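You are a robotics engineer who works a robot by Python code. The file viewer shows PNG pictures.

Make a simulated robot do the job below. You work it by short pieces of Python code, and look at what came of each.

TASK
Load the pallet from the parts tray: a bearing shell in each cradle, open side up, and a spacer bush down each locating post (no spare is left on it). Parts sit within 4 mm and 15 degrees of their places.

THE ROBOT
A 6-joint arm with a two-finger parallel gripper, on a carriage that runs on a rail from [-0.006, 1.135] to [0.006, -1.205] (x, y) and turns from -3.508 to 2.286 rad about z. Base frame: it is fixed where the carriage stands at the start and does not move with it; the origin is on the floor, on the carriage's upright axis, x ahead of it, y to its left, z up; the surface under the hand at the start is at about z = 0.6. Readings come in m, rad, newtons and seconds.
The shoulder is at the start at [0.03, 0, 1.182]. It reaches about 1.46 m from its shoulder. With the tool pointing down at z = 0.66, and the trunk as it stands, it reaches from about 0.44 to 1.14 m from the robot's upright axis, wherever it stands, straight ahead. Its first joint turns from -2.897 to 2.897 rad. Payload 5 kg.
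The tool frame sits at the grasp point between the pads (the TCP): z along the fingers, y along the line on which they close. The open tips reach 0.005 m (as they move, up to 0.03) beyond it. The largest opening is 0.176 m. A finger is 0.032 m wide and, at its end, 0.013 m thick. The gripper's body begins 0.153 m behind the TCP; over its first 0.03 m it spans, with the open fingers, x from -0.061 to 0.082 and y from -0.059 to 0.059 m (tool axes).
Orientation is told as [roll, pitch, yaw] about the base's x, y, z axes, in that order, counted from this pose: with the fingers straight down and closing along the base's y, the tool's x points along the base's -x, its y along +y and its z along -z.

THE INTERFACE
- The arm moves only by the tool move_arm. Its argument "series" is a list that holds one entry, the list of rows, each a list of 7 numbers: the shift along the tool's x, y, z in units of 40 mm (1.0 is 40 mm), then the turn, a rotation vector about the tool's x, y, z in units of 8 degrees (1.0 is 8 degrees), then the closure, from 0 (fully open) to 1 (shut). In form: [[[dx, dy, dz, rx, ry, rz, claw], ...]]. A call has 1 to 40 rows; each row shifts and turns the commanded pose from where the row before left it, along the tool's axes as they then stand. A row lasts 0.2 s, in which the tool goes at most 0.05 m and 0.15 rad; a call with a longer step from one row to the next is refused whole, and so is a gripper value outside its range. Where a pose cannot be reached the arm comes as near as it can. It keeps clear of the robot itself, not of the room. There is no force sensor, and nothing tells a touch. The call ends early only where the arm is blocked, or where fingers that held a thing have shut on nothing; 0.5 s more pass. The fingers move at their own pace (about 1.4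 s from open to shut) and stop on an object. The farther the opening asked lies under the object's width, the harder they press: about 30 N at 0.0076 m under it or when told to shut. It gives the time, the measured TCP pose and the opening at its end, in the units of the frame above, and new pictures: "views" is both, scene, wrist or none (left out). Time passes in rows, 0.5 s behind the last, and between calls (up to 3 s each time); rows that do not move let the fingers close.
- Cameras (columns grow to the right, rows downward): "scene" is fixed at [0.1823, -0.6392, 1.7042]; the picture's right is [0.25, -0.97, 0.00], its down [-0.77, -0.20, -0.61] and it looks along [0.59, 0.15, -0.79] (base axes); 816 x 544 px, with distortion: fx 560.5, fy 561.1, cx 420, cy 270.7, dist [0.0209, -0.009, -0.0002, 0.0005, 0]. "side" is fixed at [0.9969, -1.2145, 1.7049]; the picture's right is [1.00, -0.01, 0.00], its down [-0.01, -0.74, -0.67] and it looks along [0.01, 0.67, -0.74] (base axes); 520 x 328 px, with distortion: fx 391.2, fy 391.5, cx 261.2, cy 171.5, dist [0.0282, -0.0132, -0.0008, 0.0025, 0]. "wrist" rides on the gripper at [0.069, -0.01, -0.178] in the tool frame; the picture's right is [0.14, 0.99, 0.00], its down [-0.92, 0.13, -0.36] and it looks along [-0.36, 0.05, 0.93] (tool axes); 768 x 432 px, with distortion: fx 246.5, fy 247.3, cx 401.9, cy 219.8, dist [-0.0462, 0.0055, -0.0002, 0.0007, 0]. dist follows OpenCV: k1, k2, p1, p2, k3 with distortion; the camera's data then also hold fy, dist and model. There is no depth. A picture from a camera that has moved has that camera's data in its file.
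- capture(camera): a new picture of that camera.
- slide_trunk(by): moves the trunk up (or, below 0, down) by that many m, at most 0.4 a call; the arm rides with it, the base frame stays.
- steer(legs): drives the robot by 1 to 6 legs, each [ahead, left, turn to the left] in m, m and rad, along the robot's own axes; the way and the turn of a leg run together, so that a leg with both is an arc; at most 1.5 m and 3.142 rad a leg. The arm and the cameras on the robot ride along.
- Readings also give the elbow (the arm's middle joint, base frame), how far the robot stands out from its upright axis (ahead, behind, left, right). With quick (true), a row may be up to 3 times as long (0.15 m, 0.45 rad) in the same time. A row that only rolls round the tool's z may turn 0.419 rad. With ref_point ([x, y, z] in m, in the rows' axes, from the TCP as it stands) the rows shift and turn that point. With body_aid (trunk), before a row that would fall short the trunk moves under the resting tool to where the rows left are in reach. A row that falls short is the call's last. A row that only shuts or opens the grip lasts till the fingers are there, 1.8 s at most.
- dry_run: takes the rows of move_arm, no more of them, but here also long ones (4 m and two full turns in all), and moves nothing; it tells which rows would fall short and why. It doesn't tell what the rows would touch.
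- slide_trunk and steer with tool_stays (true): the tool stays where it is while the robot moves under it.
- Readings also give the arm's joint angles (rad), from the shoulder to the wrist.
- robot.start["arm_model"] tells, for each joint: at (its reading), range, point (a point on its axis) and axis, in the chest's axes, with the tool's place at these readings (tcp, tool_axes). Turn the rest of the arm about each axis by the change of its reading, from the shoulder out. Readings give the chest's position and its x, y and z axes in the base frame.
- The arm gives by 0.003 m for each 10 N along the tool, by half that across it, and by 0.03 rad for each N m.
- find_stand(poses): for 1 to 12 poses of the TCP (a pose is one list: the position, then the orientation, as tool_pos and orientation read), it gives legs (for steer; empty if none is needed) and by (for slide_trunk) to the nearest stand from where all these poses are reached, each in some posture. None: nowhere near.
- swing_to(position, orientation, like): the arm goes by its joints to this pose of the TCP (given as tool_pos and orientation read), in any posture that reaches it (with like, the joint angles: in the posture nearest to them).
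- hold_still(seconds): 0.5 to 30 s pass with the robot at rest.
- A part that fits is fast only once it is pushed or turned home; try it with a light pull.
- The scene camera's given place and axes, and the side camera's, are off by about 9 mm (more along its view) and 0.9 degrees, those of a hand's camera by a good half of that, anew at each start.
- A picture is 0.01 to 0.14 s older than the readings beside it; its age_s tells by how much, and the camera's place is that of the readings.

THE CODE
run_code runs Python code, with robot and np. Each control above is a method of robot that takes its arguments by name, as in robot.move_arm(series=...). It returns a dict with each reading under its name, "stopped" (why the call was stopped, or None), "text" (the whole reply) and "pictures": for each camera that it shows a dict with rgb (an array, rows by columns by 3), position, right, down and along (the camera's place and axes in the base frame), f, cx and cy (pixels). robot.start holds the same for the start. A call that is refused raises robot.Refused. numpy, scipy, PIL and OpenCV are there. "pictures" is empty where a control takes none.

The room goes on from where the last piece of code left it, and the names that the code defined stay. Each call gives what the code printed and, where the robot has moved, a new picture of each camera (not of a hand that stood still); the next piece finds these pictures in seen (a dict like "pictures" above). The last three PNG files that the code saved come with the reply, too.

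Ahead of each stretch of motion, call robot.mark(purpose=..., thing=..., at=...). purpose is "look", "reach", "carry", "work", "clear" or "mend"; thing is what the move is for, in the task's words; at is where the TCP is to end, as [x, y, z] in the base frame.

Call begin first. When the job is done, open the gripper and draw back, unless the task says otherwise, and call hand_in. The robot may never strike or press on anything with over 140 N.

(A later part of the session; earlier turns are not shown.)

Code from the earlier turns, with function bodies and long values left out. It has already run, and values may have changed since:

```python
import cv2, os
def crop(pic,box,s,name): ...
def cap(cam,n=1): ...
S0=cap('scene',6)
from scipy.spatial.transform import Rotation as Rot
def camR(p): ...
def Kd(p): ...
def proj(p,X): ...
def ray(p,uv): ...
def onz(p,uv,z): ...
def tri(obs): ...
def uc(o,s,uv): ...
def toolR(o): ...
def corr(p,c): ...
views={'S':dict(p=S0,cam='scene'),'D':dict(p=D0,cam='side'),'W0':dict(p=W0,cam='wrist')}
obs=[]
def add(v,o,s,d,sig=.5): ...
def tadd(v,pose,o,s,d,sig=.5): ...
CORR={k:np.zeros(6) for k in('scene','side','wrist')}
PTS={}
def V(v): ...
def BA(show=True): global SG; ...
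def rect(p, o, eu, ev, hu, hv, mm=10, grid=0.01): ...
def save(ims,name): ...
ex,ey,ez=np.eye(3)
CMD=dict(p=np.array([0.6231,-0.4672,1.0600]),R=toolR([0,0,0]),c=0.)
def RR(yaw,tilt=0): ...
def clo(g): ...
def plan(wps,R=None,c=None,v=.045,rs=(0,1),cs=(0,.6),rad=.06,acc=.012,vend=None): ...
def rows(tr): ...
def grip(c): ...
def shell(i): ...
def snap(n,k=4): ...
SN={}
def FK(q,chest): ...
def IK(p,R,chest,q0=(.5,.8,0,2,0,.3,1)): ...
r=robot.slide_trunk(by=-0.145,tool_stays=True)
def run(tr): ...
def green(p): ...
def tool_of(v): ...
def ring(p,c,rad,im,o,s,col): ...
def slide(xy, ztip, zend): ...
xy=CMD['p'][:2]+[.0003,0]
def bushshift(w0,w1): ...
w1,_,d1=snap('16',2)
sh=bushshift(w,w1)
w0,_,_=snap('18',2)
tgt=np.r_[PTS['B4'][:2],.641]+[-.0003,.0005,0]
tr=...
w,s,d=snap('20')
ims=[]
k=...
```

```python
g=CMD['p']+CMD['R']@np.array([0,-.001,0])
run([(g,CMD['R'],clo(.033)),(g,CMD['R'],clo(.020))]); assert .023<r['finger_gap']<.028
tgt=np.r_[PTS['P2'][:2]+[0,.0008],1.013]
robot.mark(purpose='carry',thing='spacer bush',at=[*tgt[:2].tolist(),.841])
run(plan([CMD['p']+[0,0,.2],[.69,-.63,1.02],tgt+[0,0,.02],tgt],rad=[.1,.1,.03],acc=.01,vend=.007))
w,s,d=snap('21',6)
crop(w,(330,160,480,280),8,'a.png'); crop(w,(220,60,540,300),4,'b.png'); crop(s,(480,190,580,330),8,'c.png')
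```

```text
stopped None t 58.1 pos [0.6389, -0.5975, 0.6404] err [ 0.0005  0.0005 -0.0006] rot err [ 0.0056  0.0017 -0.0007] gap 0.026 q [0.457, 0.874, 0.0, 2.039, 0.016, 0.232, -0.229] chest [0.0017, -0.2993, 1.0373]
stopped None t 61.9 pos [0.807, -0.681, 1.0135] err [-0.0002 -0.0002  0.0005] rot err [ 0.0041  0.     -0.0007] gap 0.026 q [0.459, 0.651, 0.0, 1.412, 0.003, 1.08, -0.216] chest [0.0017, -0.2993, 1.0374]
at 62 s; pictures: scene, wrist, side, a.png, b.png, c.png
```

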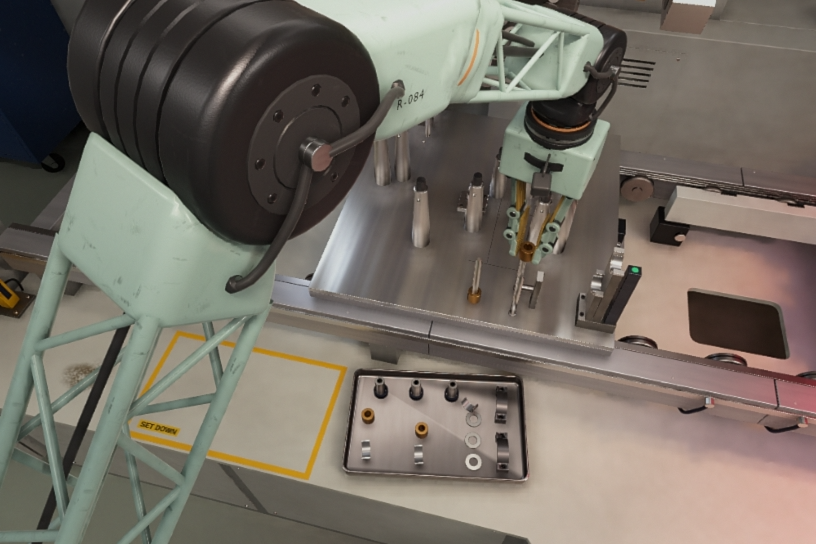

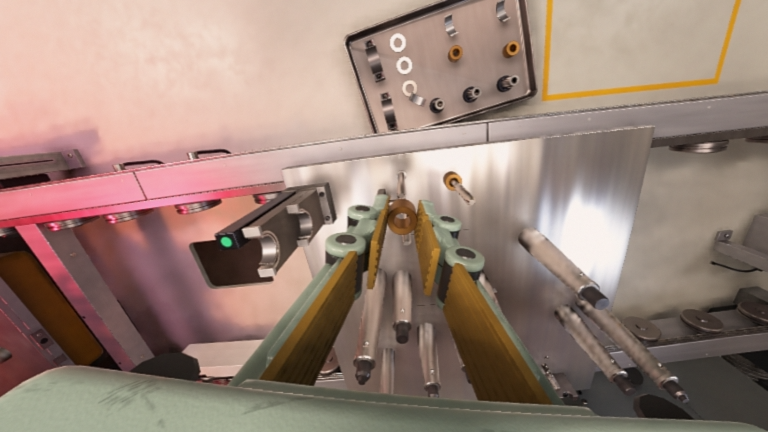

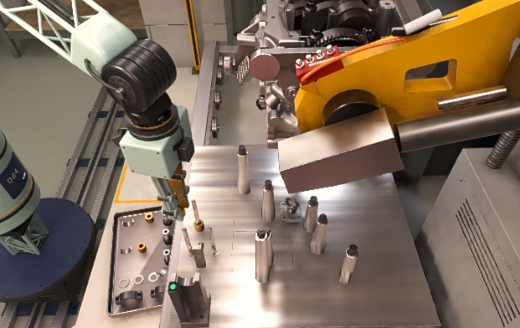

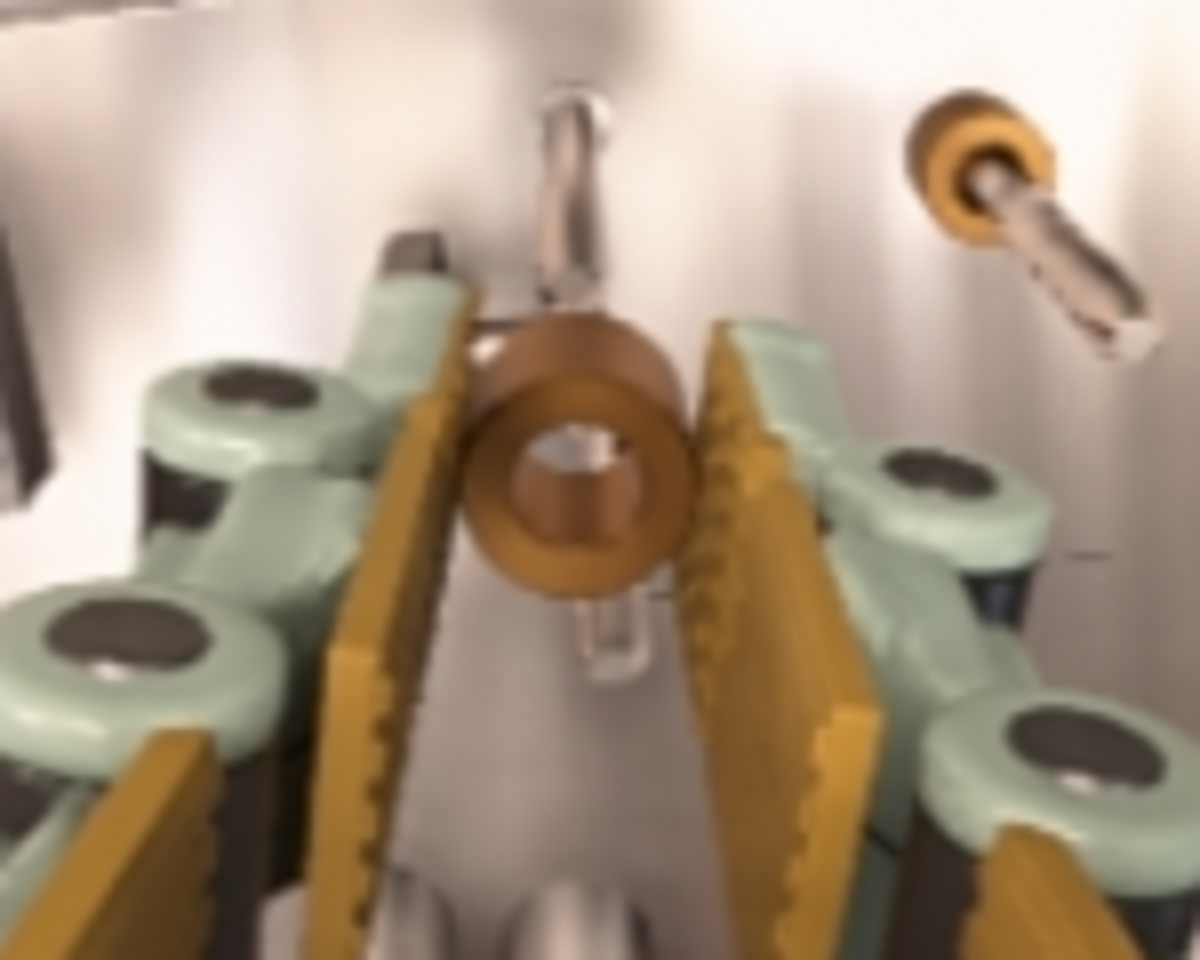

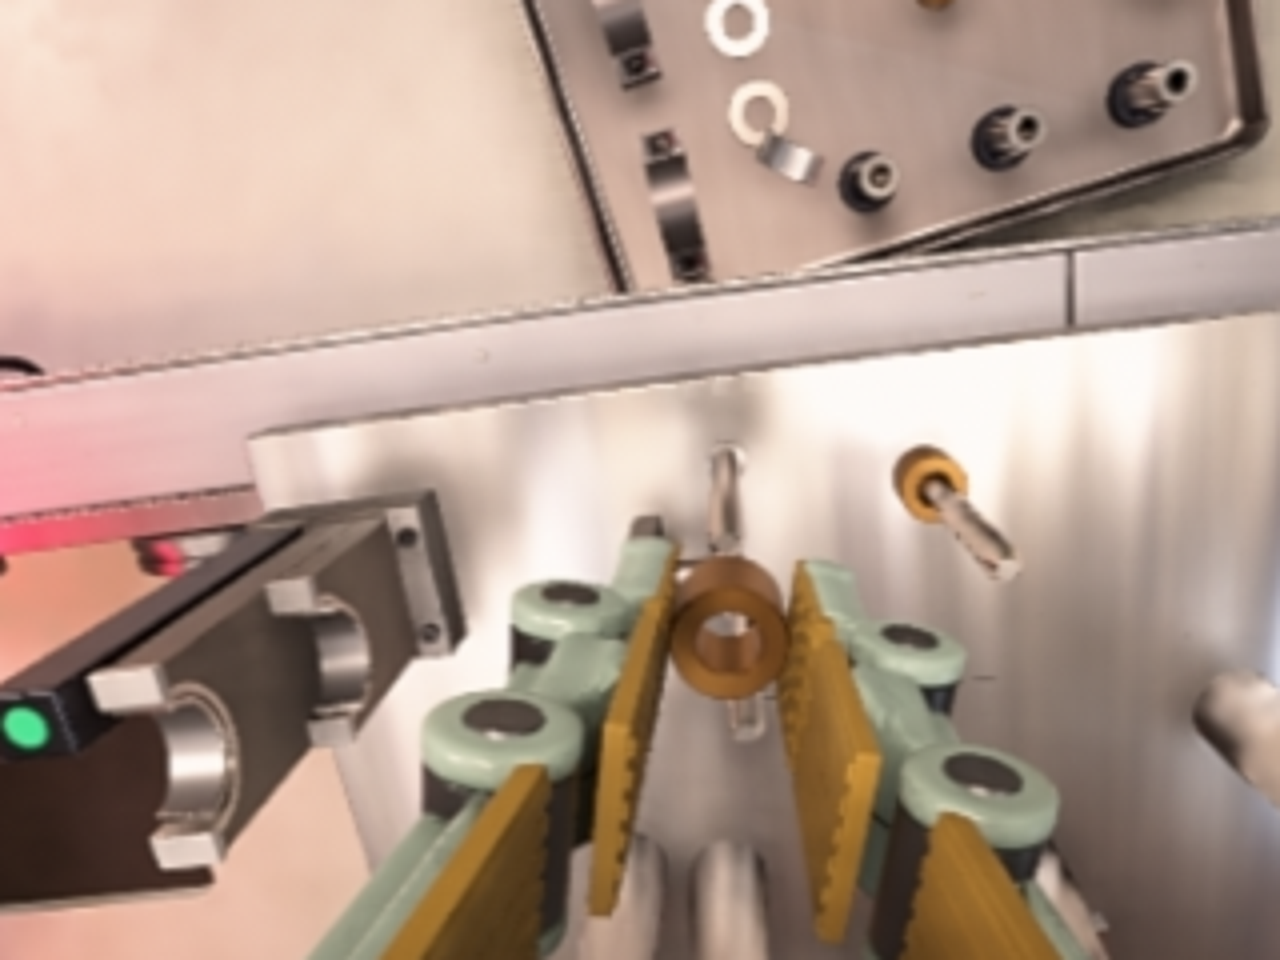

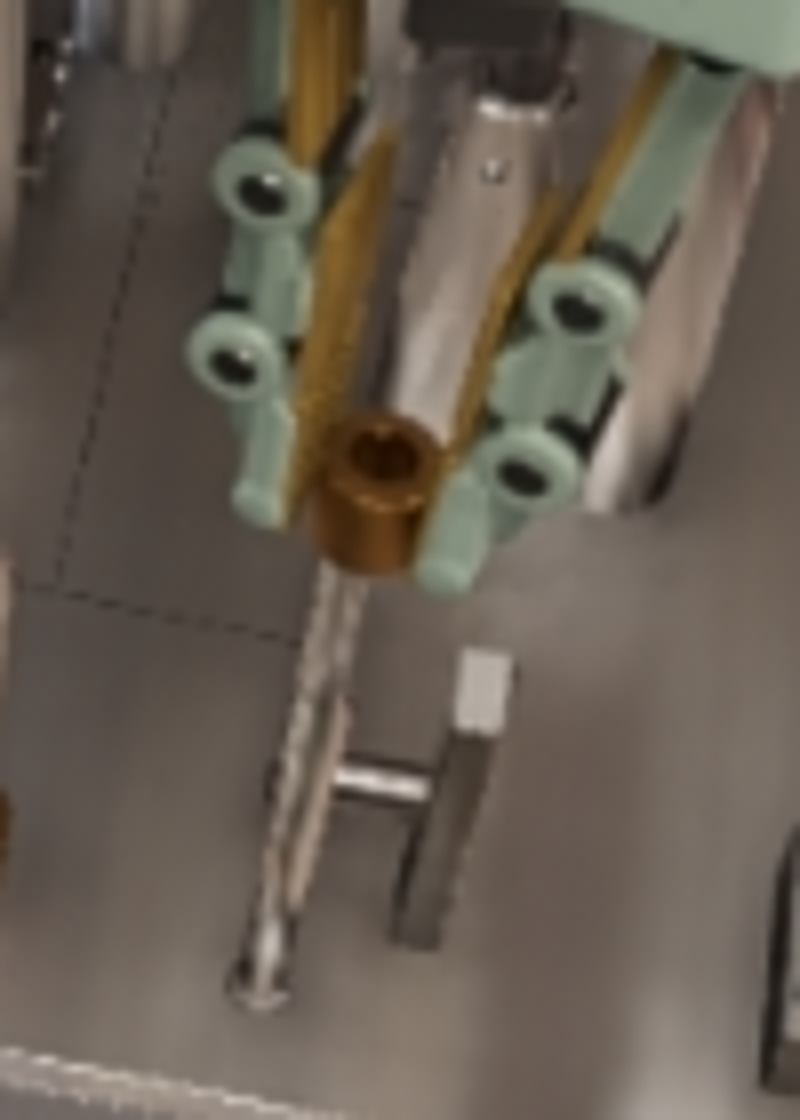

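```python
obs.append(('W21','G',green(w),.2))
add('W21',(330,160),8,dict(P1=(1132,338),P2=(573,294),P3=(612,665)),.4)
add('W21',(220,60),4,dict(S1=(1177,79),S2=(1026,127),S3=(878,176),W1=(757,112),W2=(737,22),K1=(406,537),K2=(428,633),C2n=(126,688),C2f=(183,850)),.4)
BA(False)
for k in ['P1','P2','P3']: print(k,PTS[k],SG[2][k])
tp,tR=tool_of('W21'); print(tp-CMD['p'],Rot.from_matrix(tR@CMD['R'].T).as_rotvec())
bt=uc((330,160),8,(578,486)); b=onz(V('W21'),bt,tp[2]-.0165)
print('bush top',b,tri([(V('W21'),bt),(V('S'),uc((480,190),8,(385,458)))]))
def overlay(v,b,k):
    im=cv2.resize(views[v]['p']['rgb'][160:245,370:435],None,fx=12,fy=12,interpolation=cv2.INTER_CUBIC); o=np.array([370,160])
    for c,ra in[(b,.013),(b,.007),(b-ez*.022,.013),(np.r_[b[:2],PTS[k][2]],.003),(np.r_[b[:2],.86],.0055),(np.r_[b[:2],.797],.0077)]: ring(V(v),c,ra,im,o,12,(0,120,255))
    return im
save(overlay('W21',b,'P2'),'a.png')
for nm,q in[('pin',[.8325,-.6765]),('blk',[.8252,-.7105]),('blk2',[.8252,-.7225])]: print(nm,CMD['R'].T@np.r_[np.array(q)-PTS['P2'][:2],0])
save([cv2.resize(q['rgb'][370:480,420:530],None,fx=6,fy=6,interpolation=cv2.INTER_CUBIC) for q in(S0,s)],'b.png')
save([rect(V('W21'),[.837,-.82,.897],ex,ey,.035,.03,10),rect(V('W21'),[.837,-.8345,.9645],ex,ey,.035,.03,10)],'c.png')
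```

```text
P1 [ 0.822  -0.6034  0.9246] [0.0004 0.0004 0.002 ]
P2 [ 0.8075 -0.6819  0.9191] [0.0003 0.0004 0.0022]
P3 [ 0.8685 -0.6821  0.9176] [0.0004 0.0004 0.0021]
[0.     0.0001 0.0007] [ 0.0042 -0.0005  0.0003]
bush top [ 0.807  -0.6808  0.9972] (array([ 0.807 , -0.6812,  0.9973]), [array([-0.5,  0.1]), array([-0.3, -0. ])])
pin [-0.023   0.0113  0.    ]
blk [-0.0241 -0.0235  0.    ]
blk2 [-0.027  -0.0351  0.    ]
at 62 s; pictures: a.png, b.png, c.png
```

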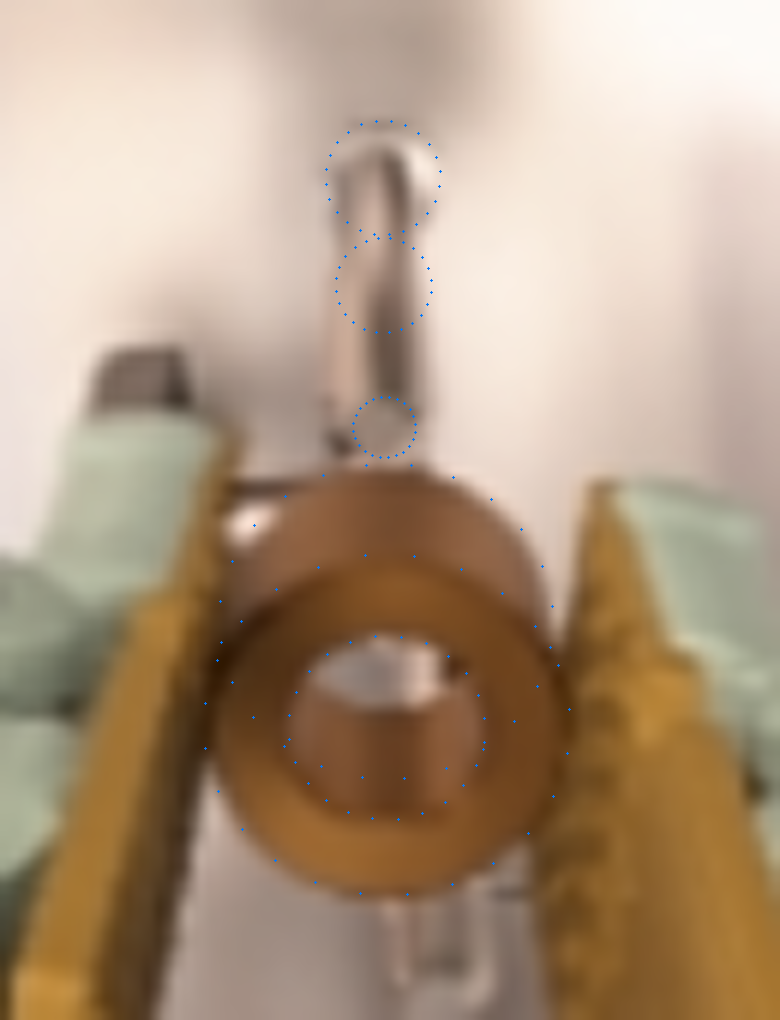

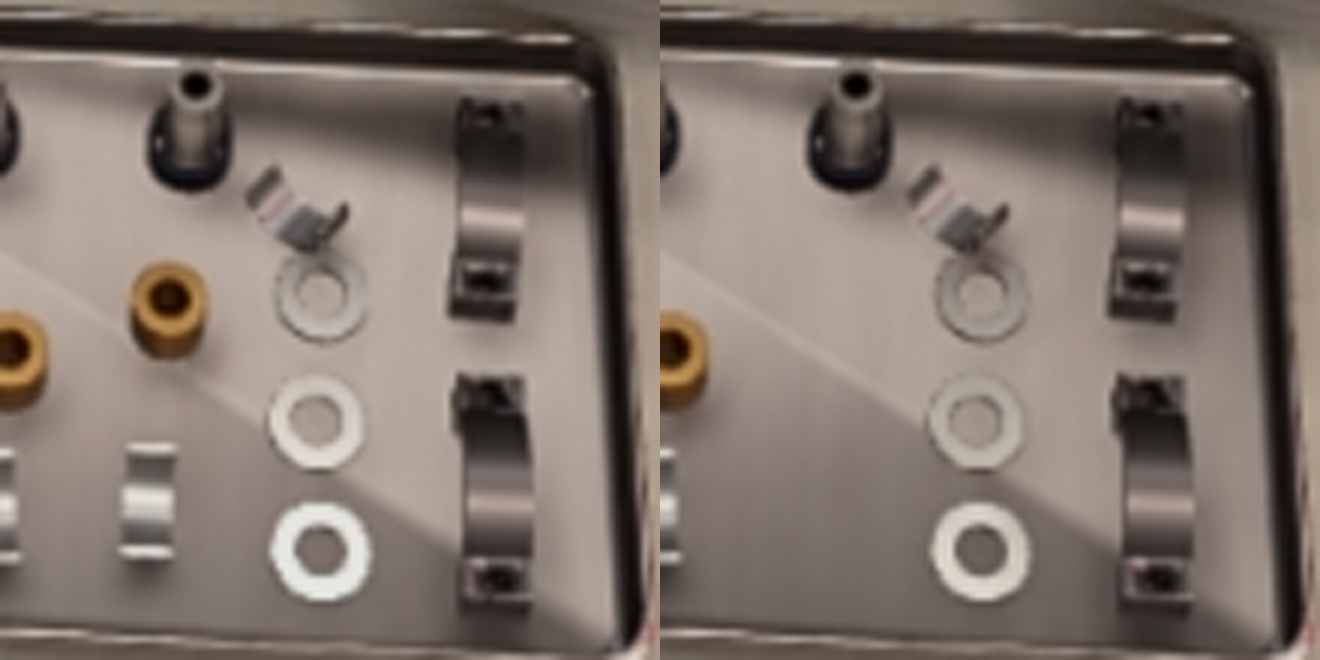

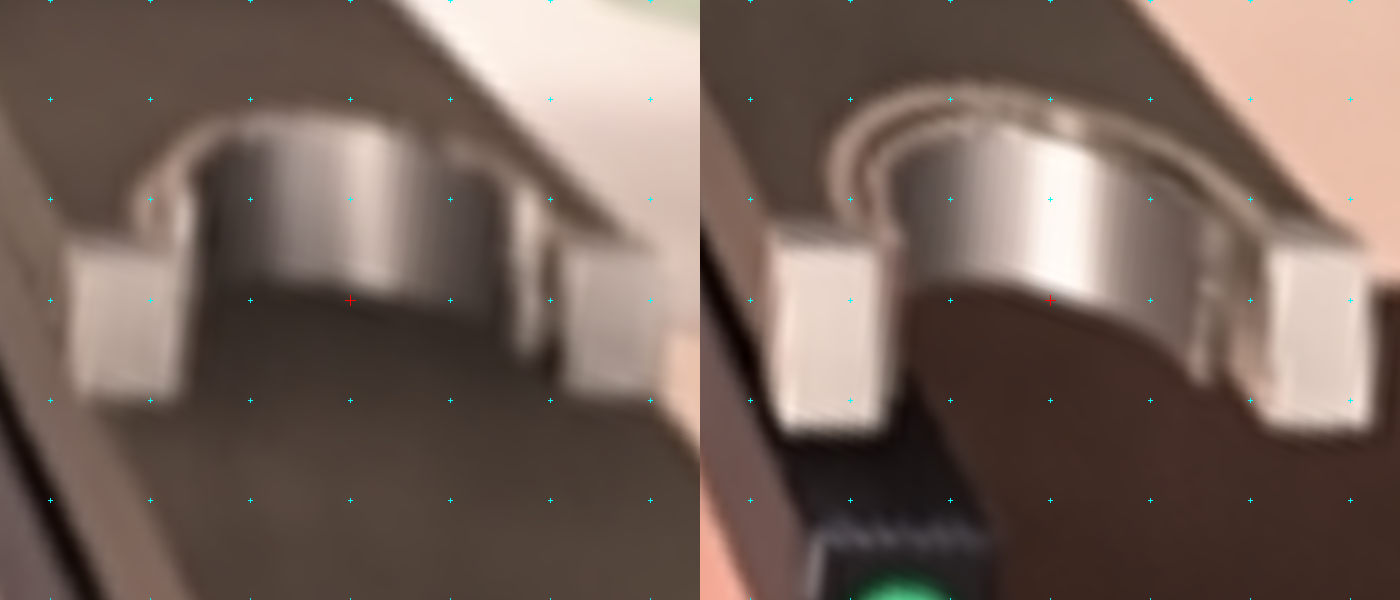

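```python
xy=CMD['p'][:2]+[.0002,-.0008]
robot.mark(purpose='carry',thing='spacer bush',at=[*xy.tolist(),.8395])
run(slide(xy,PTS['P2'][2],.8395))
w0,s,d=snap('22',4)
crop(w0,(330,160,480,320),7,'a.png'); crop(s,(470,220,570,340),8,'c.png'); print(w0['position']-SN['21']['w']['position'],CMD['p']-SN['21']['cmd']['p'])
```

```text
stopped None t 65.7 pos [0.8082, -0.6815, 0.8395] err [0.0008 0.0001 0.    ] rot err [ 0.0015 -0.0065  0.0004] gap 0.026 q [0.459, 0.789, 0.0, 1.543, 0.003, 0.805, -0.218] chest [0.0017, -0.2993, 1.0373]
[ 0.     -0.0026 -0.1739] [ 0.0002 -0.0008 -0.1735]
at 66 s; pictures: scene, wrist, side, a.png, c.png
```

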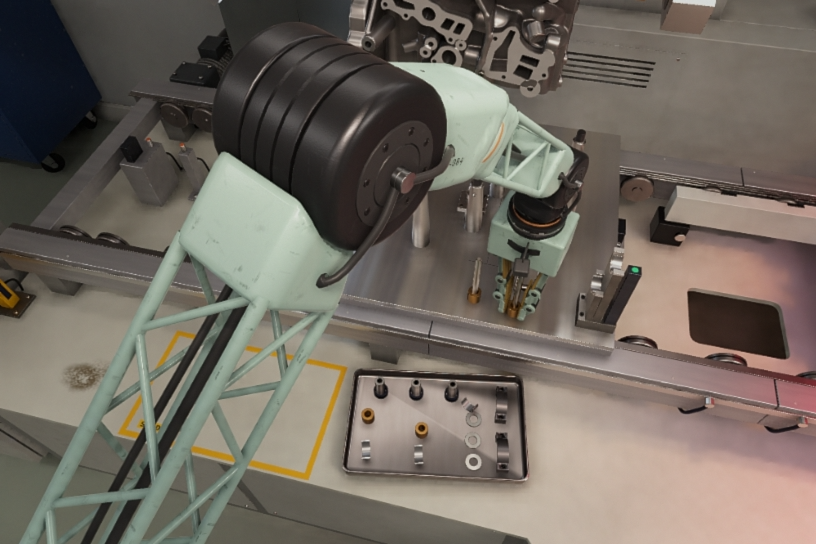

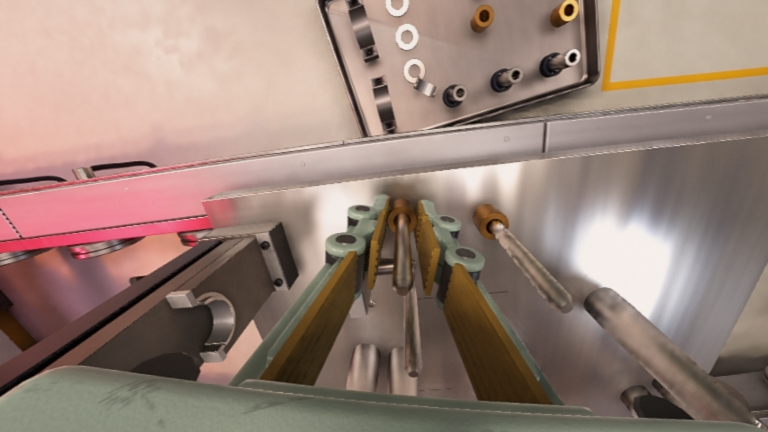

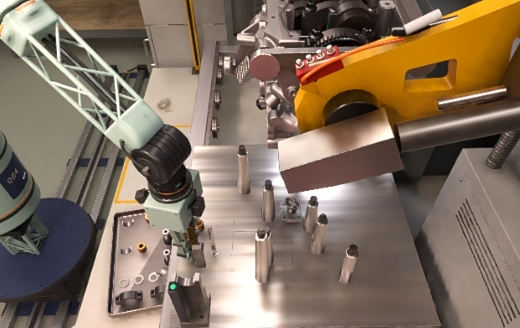

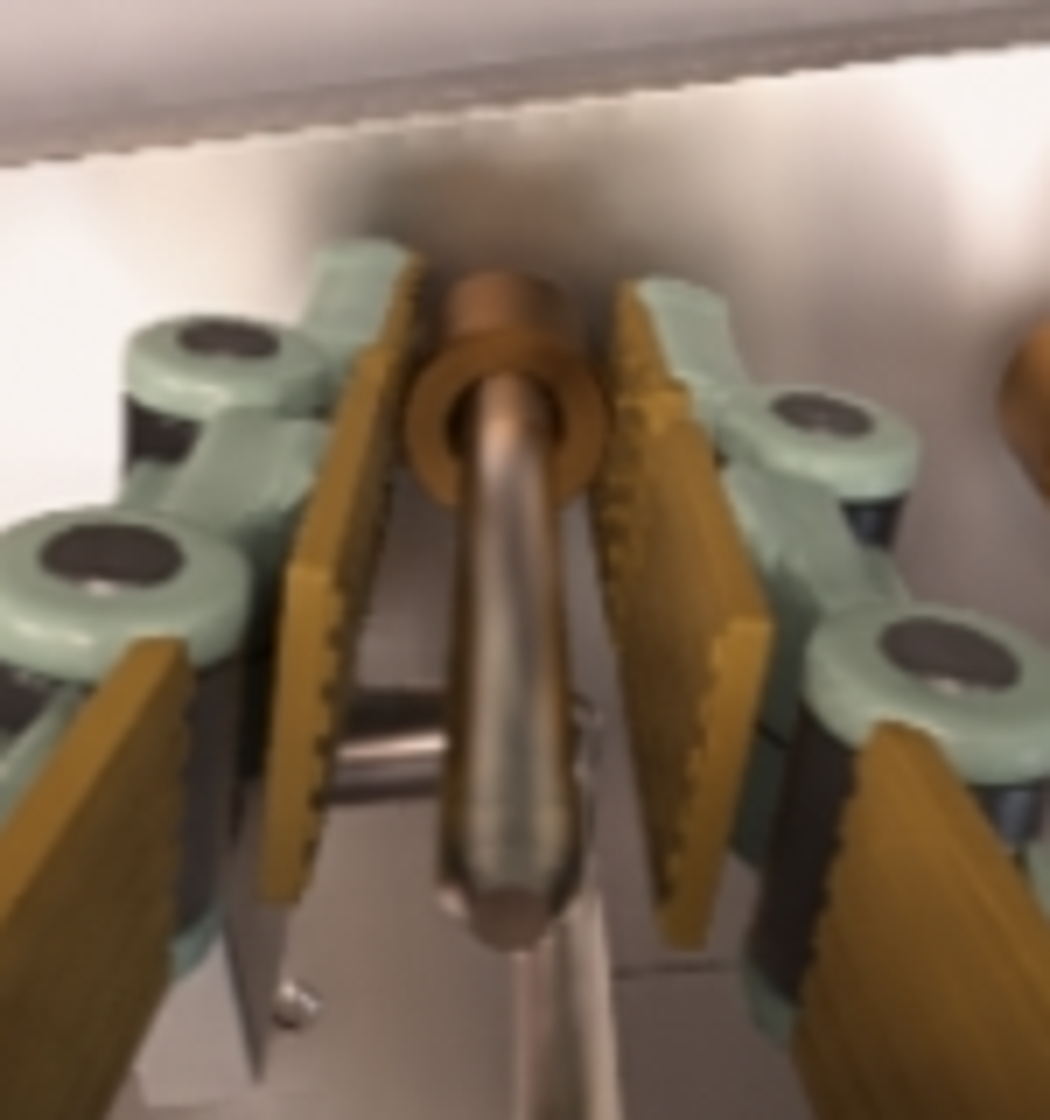

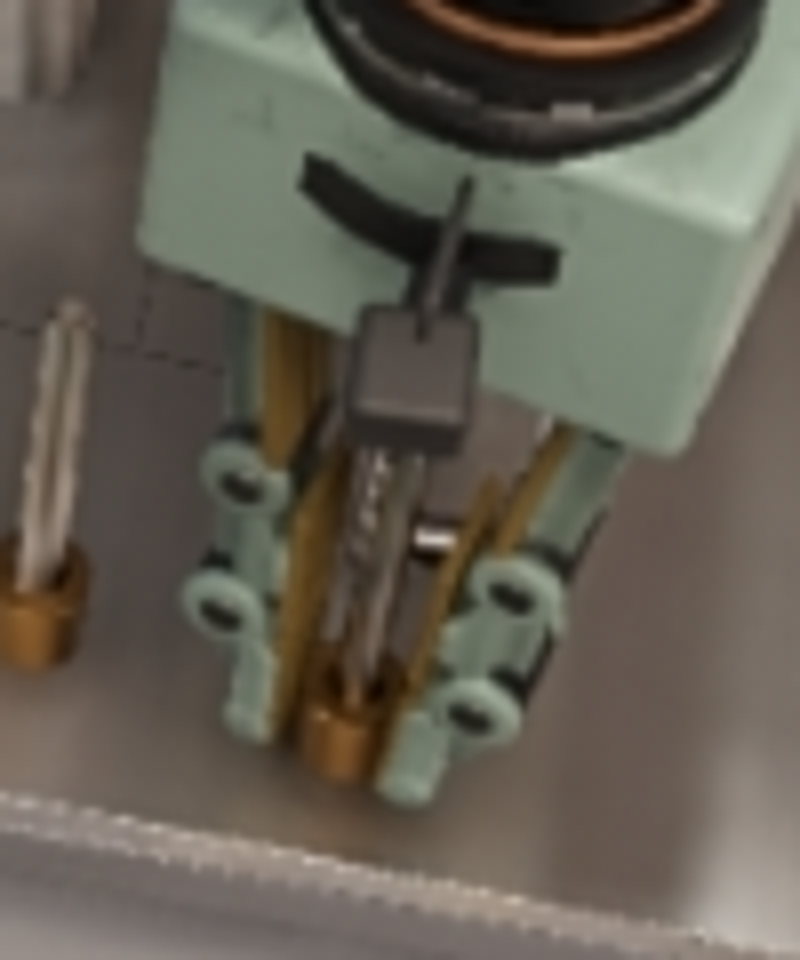

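```python
robot.mark(purpose='clear',thing='spacer bush',at=CMD['p'].tolist())
grip(clo(.040))
w,s,d=snap('23',3)
save([cv2.resize(q['rgb'][180:260,360:450],None,fx=8,fy=8,interpolation=cv2.INTER_CUBIC) for q in(w0,w)],'b.png')
assert r['finger_gap']>.036
tgt=np.r_[PTS['B3'][:2],.641]+[-.0003,-.0005,0]
tr=plan([np.r_[CMD['p'][:2],.995],[.625,-.57,.98],tgt+[0,0,.09],tgt],RR(14),rad=[.035,.1,.04],rs=(.22,.8),vend=.005)
robot.mark(purpose='reach',thing='spacer bush',at=tgt.tolist())
run(tr)
w,s,d=snap('24')
crop(w,(330,160,480,280),8,'a.png'); crop(s,(450,230,560,330),9,'c.png')
```

```text
stopped None t 66.4 pos [0.8082, -0.6815, 0.8395] err [0.0008 0.0001 0.    ] rot err [ 0.0019 -0.0046  0.0004] gap 0.0407 q [0.459, 0.789, 0.0, 1.543, 0.003, 0.806, -0.218] chest [0.0017, -0.2993, 1.0373]
stopped None t 71.2 pos [0.6088, -0.5501, 0.6414] err [ 0.0002 -0.0002  0.0004] rot err [ 0.0015  0.0024 -0.0003] gap 0.0407 q [0.41, 0.852, 0.0, 2.147, 0.009, 0.145, -0.663] chest [0.0018, -0.2993, 1.0373]
at 71 s; pictures: scene, wrist, side, b.png, a.png, c.png
```

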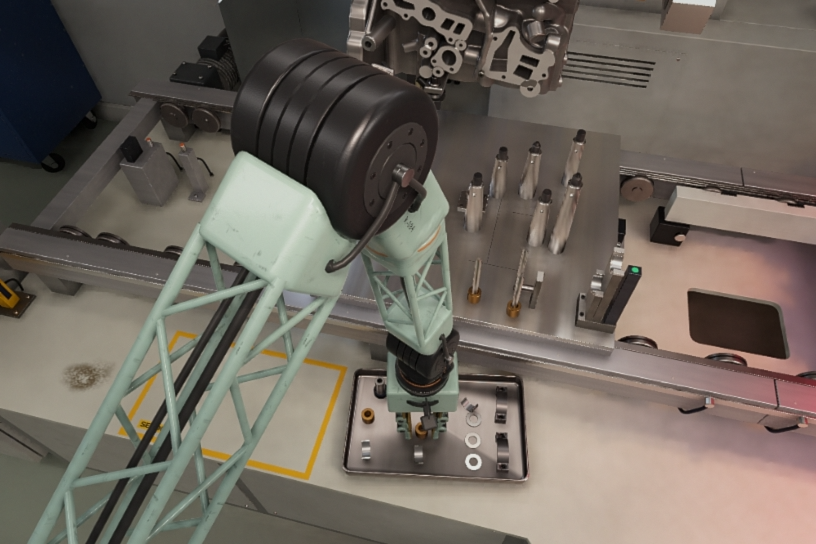

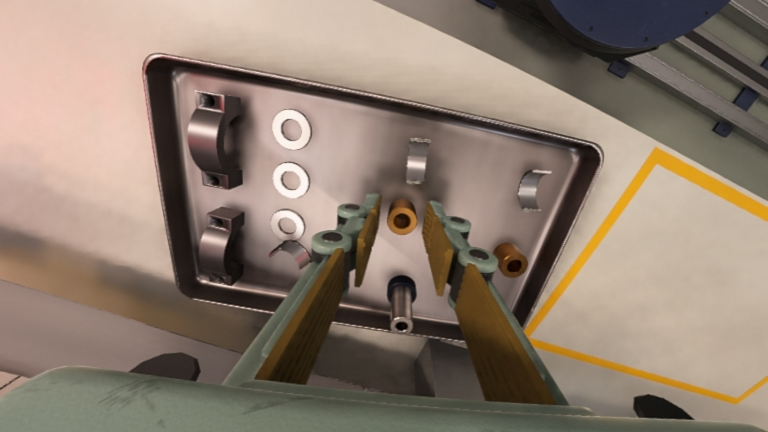

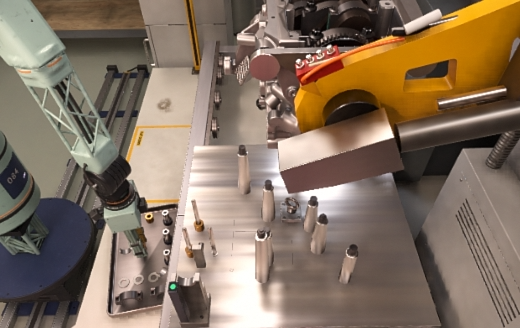

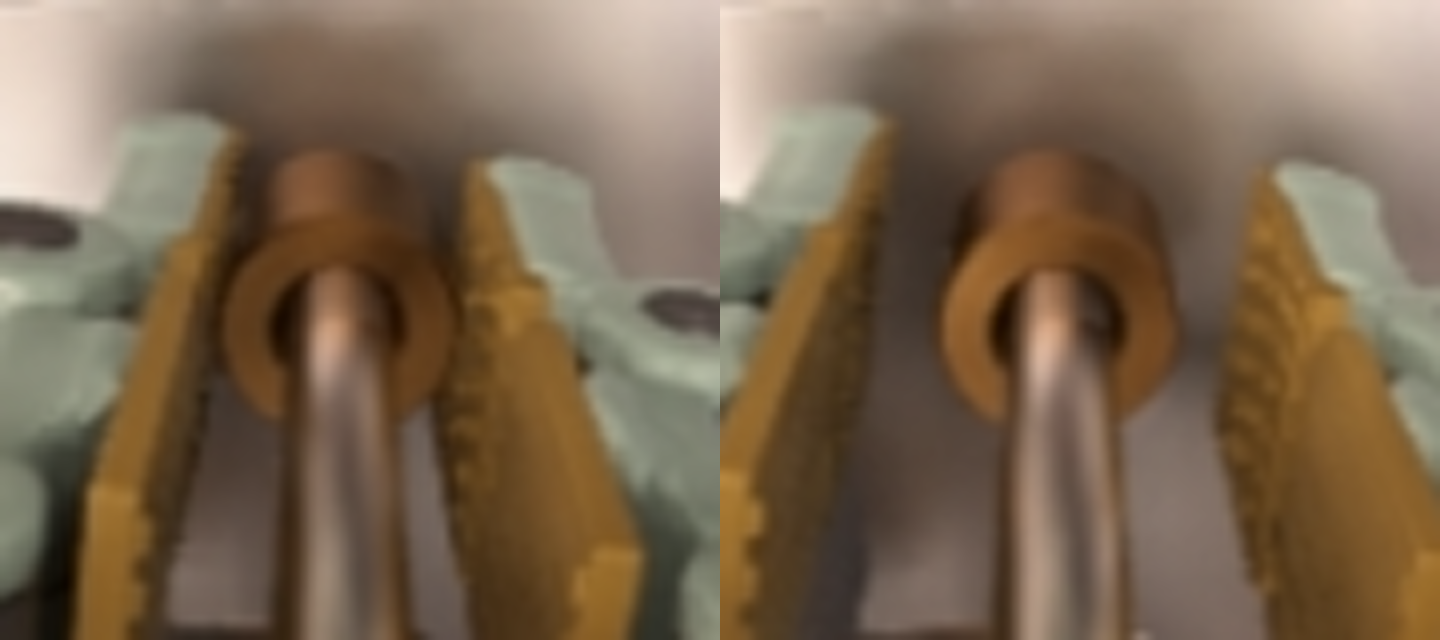

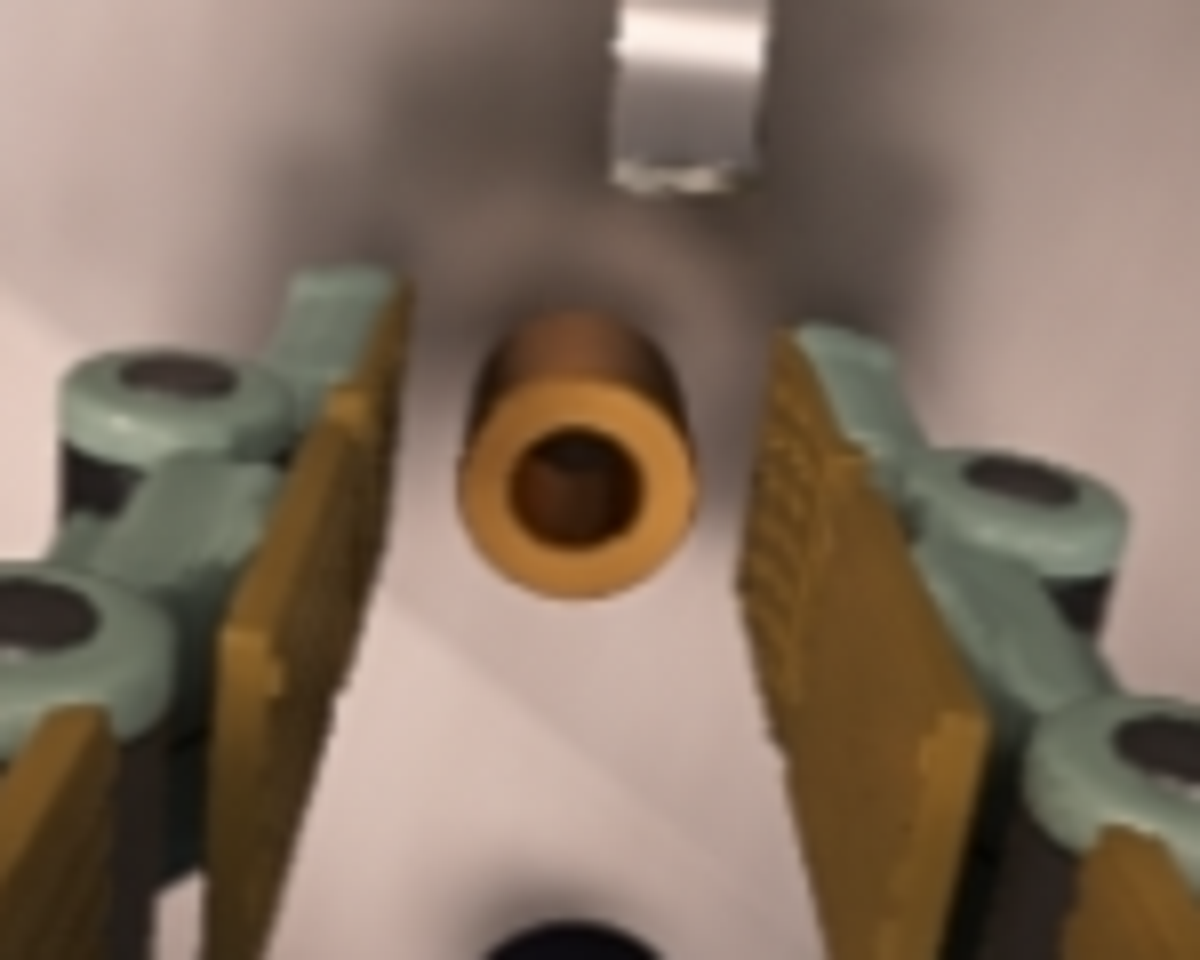

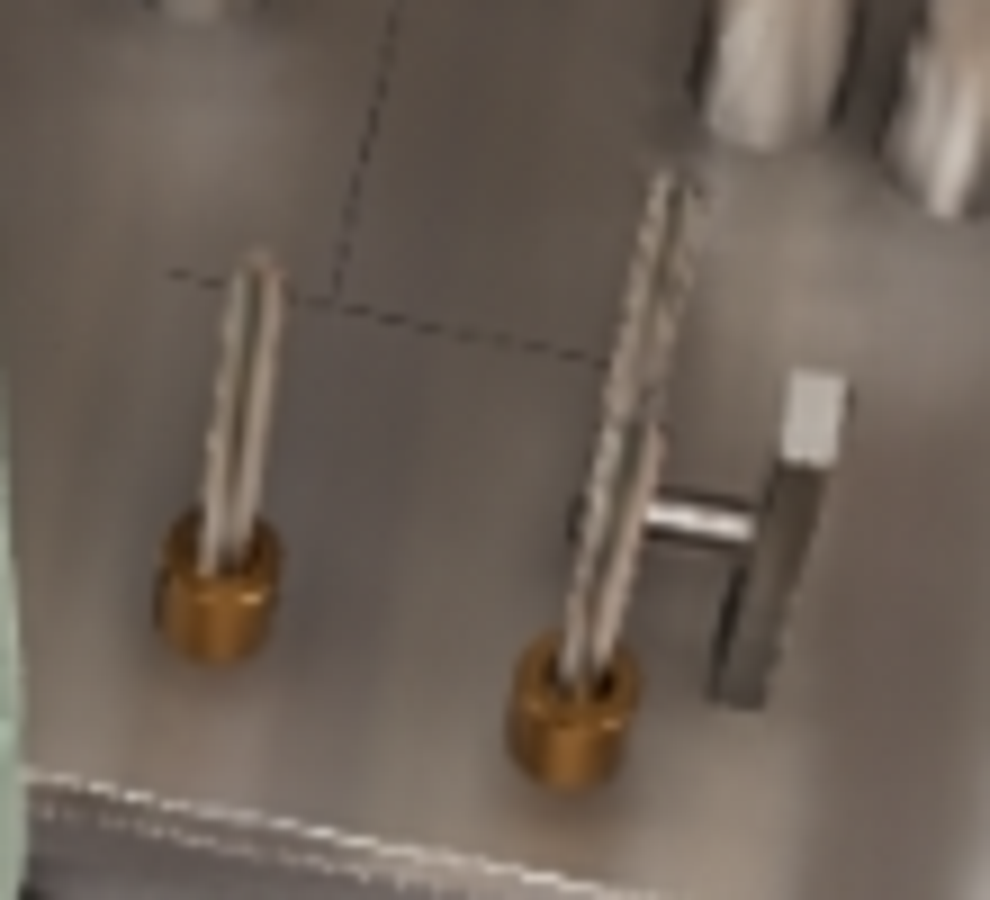

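```python
grip(clo(.020)); assert .023<r['finger_gap']<.028
tgt=np.r_[PTS['P3'][:2]+[0.0002,.0003],1.013]
robot.mark(purpose='carry',thing='spacer bush',at=[*tgt[:2].tolist(),.84])
run(plan([CMD['p']+[0,0,.2],[.69,-.60,1.02],tgt+[0,0,.015],tgt],rad=[.1,.1,.03],acc=.01,vend=.007))
w,s,d=snap('25',6)
crop(w,(330,160,480,280),8,'a.png'); crop(w,(220,40,540,280),4,'b.png'); crop(s,(480,170,580,330),7,'c.png')
```

```text
stopped None t 72.4 pos [0.6088, -0.5505, 0.6416] err [ 0.0002 -0.0006  0.0006] rot err [ 0.0015  0.0024 -0.0003] gap 0.0253 q [0.41, 0.852, 0.0, 2.147, 0.009, 0.145, -0.663] chest [0.0017, -0.2993, 1.0373]
stopped None t 76.6 pos [0.869, -0.6826, 1.0119] err [ 0.0003 -0.0008 -0.0011] rot err [ 0.0019  0.0005 -0.0003] gap 0.0253 q [0.429, 0.74, 0.0, 1.234, 0.002, 1.169, -0.675] chest [0.0018, -0.2993, 1.0373]
at 77 s; pictures: scene, wrist, side, a.png, b.png, c.png
```

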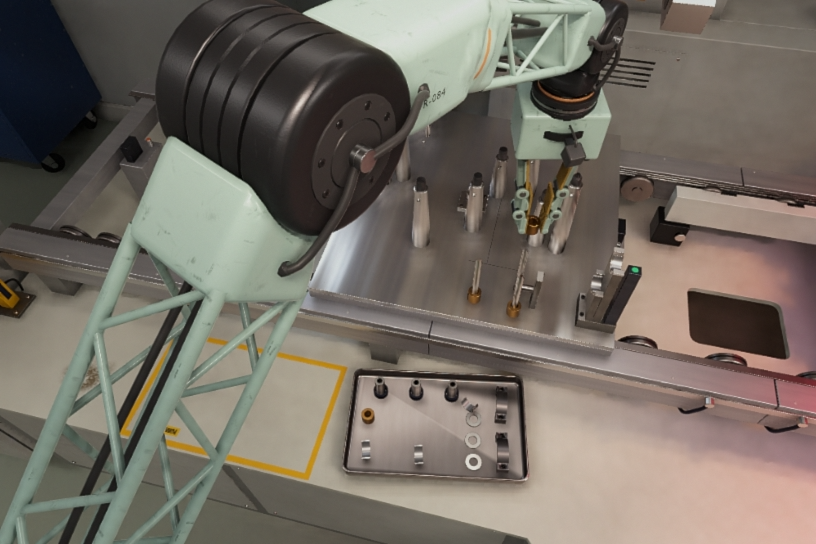

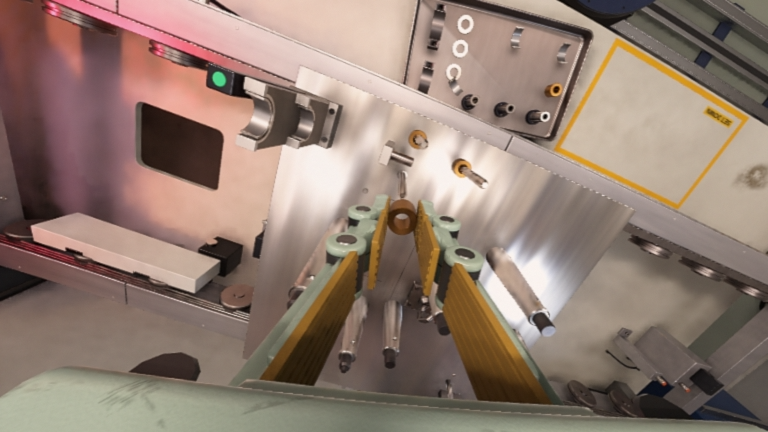

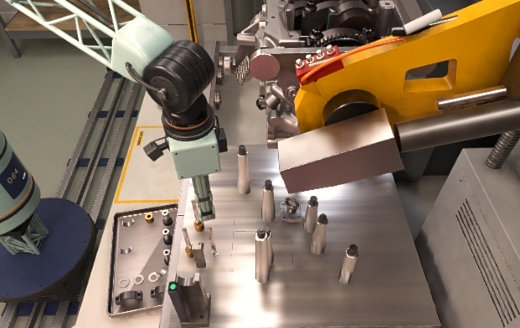

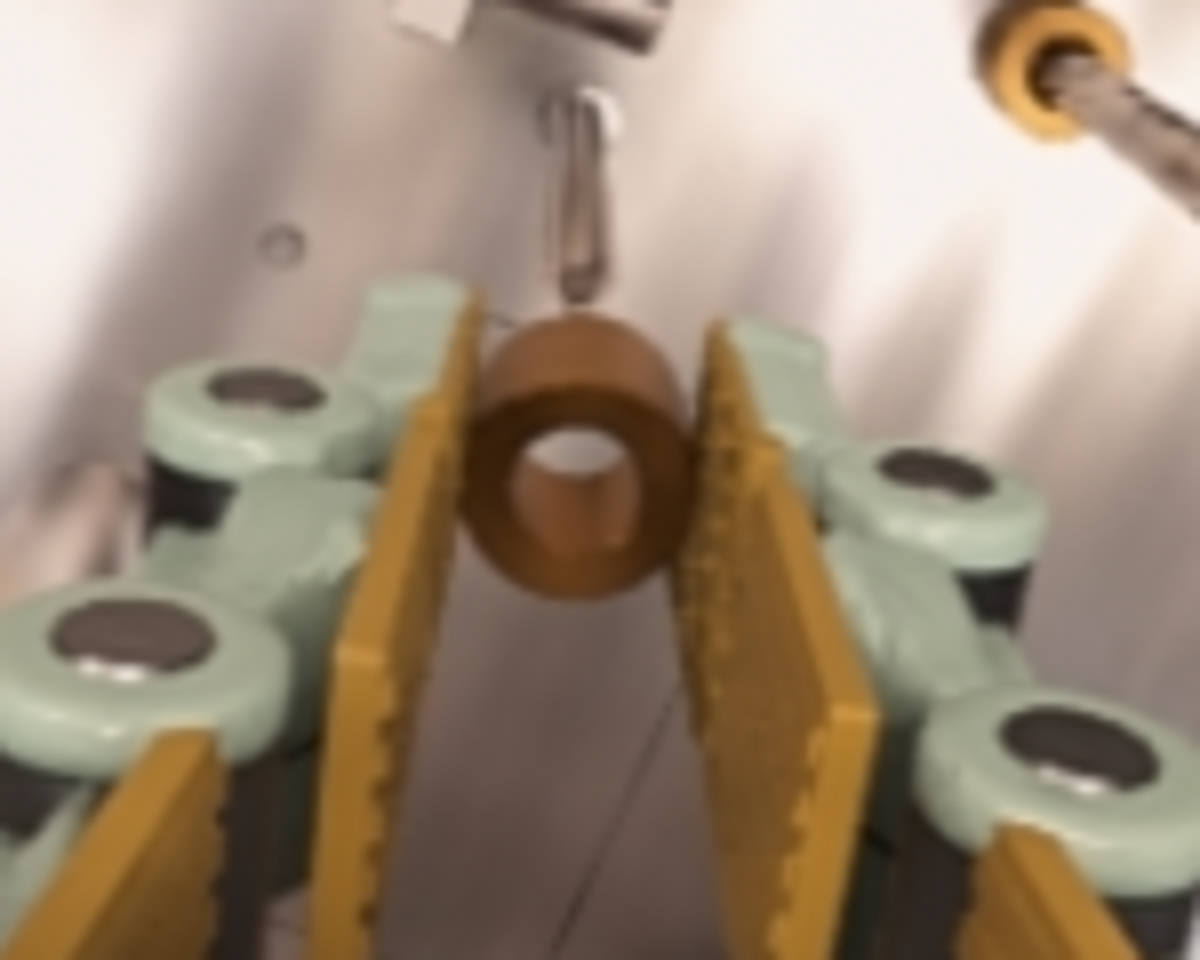

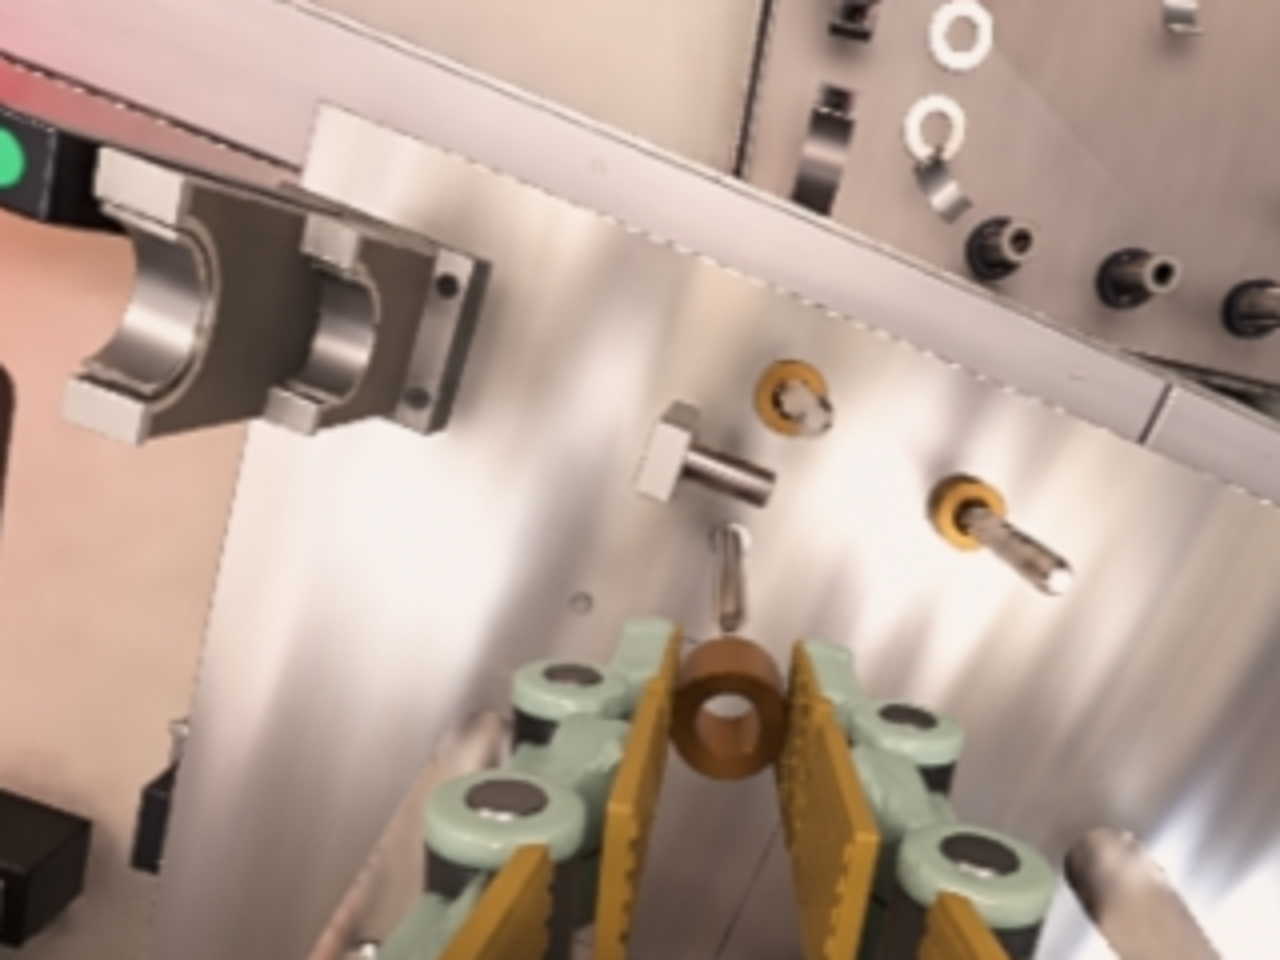

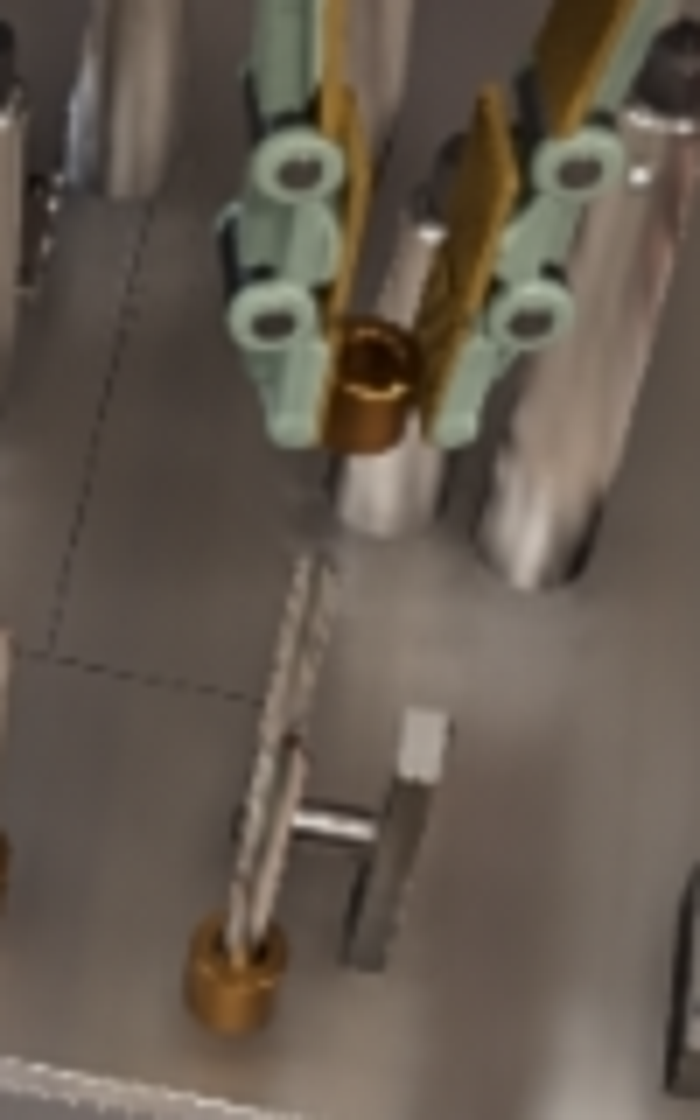

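```python
obs.append(('W25','G',green(w),.2))
add('W25',(330,160),8,dict(P3=(579,284),O=(282,245)),.3)
add('W25',(220,40),4,dict(P1=(1059,582),P2=(816,419),blk=(662,461),S2=(1162,273),S3=(1019,240),W1=(935,128),W2=(961,35),K1=(447,286),K2=(417,398)),.4)
BA(False)
for k in ['P1','P2','P3','blk']: print(k,PTS[k],SG[2][k])
tp,tR=tool_of('W25'); print(tp-CMD['p'],Rot.from_matrix(tR@CMD['R'].T).as_rotvec())
bt=uc((330,160),8,(577,488)); b=onz(V('W25'),bt,tp[2]-.0168)
print('bush top',b,PTS['P3']-b)
save(overlay('W25',b,'P3'),'a.png')
for nm,q in[('pin',[.8445,-.6765]),('blk',[.8495,-.7105])]: print(nm,CMD['R'].T@np.r_[np.array(q)-PTS['P3'][:2],0])
save([rect(V('W25'),[.837,-.82,.897],ex,ey,.035,.03,10),rect(V('W25'),[.837,-.8345,.9645],ex,ey,.035,.03,10)],'c.png')
```

```text
P1 [ 0.8222 -0.603   0.9251] [0.0003 0.0004 0.002 ]
P2 [ 0.8077 -0.6818  0.9191] [0.0003 0.0004 0.0021]
P3 [ 0.8687 -0.682   0.9177] [0.0004 0.0004 0.0021]
blk [ 0.8374 -0.7164  0.8887] [0.0003 0.0003 0.0019]
[ 0.0005 -0.0008 -0.0003] [0.0024 0.0019 0.0009]
bush top [ 0.8693 -0.6826  0.9959] [-0.0005  0.0006 -0.0782]
pin [ 0.0222  0.0112 -0.    ]
blk [ 0.0256 -0.023   0.    ]
at 77 s; pictures: a.png, c.png
```

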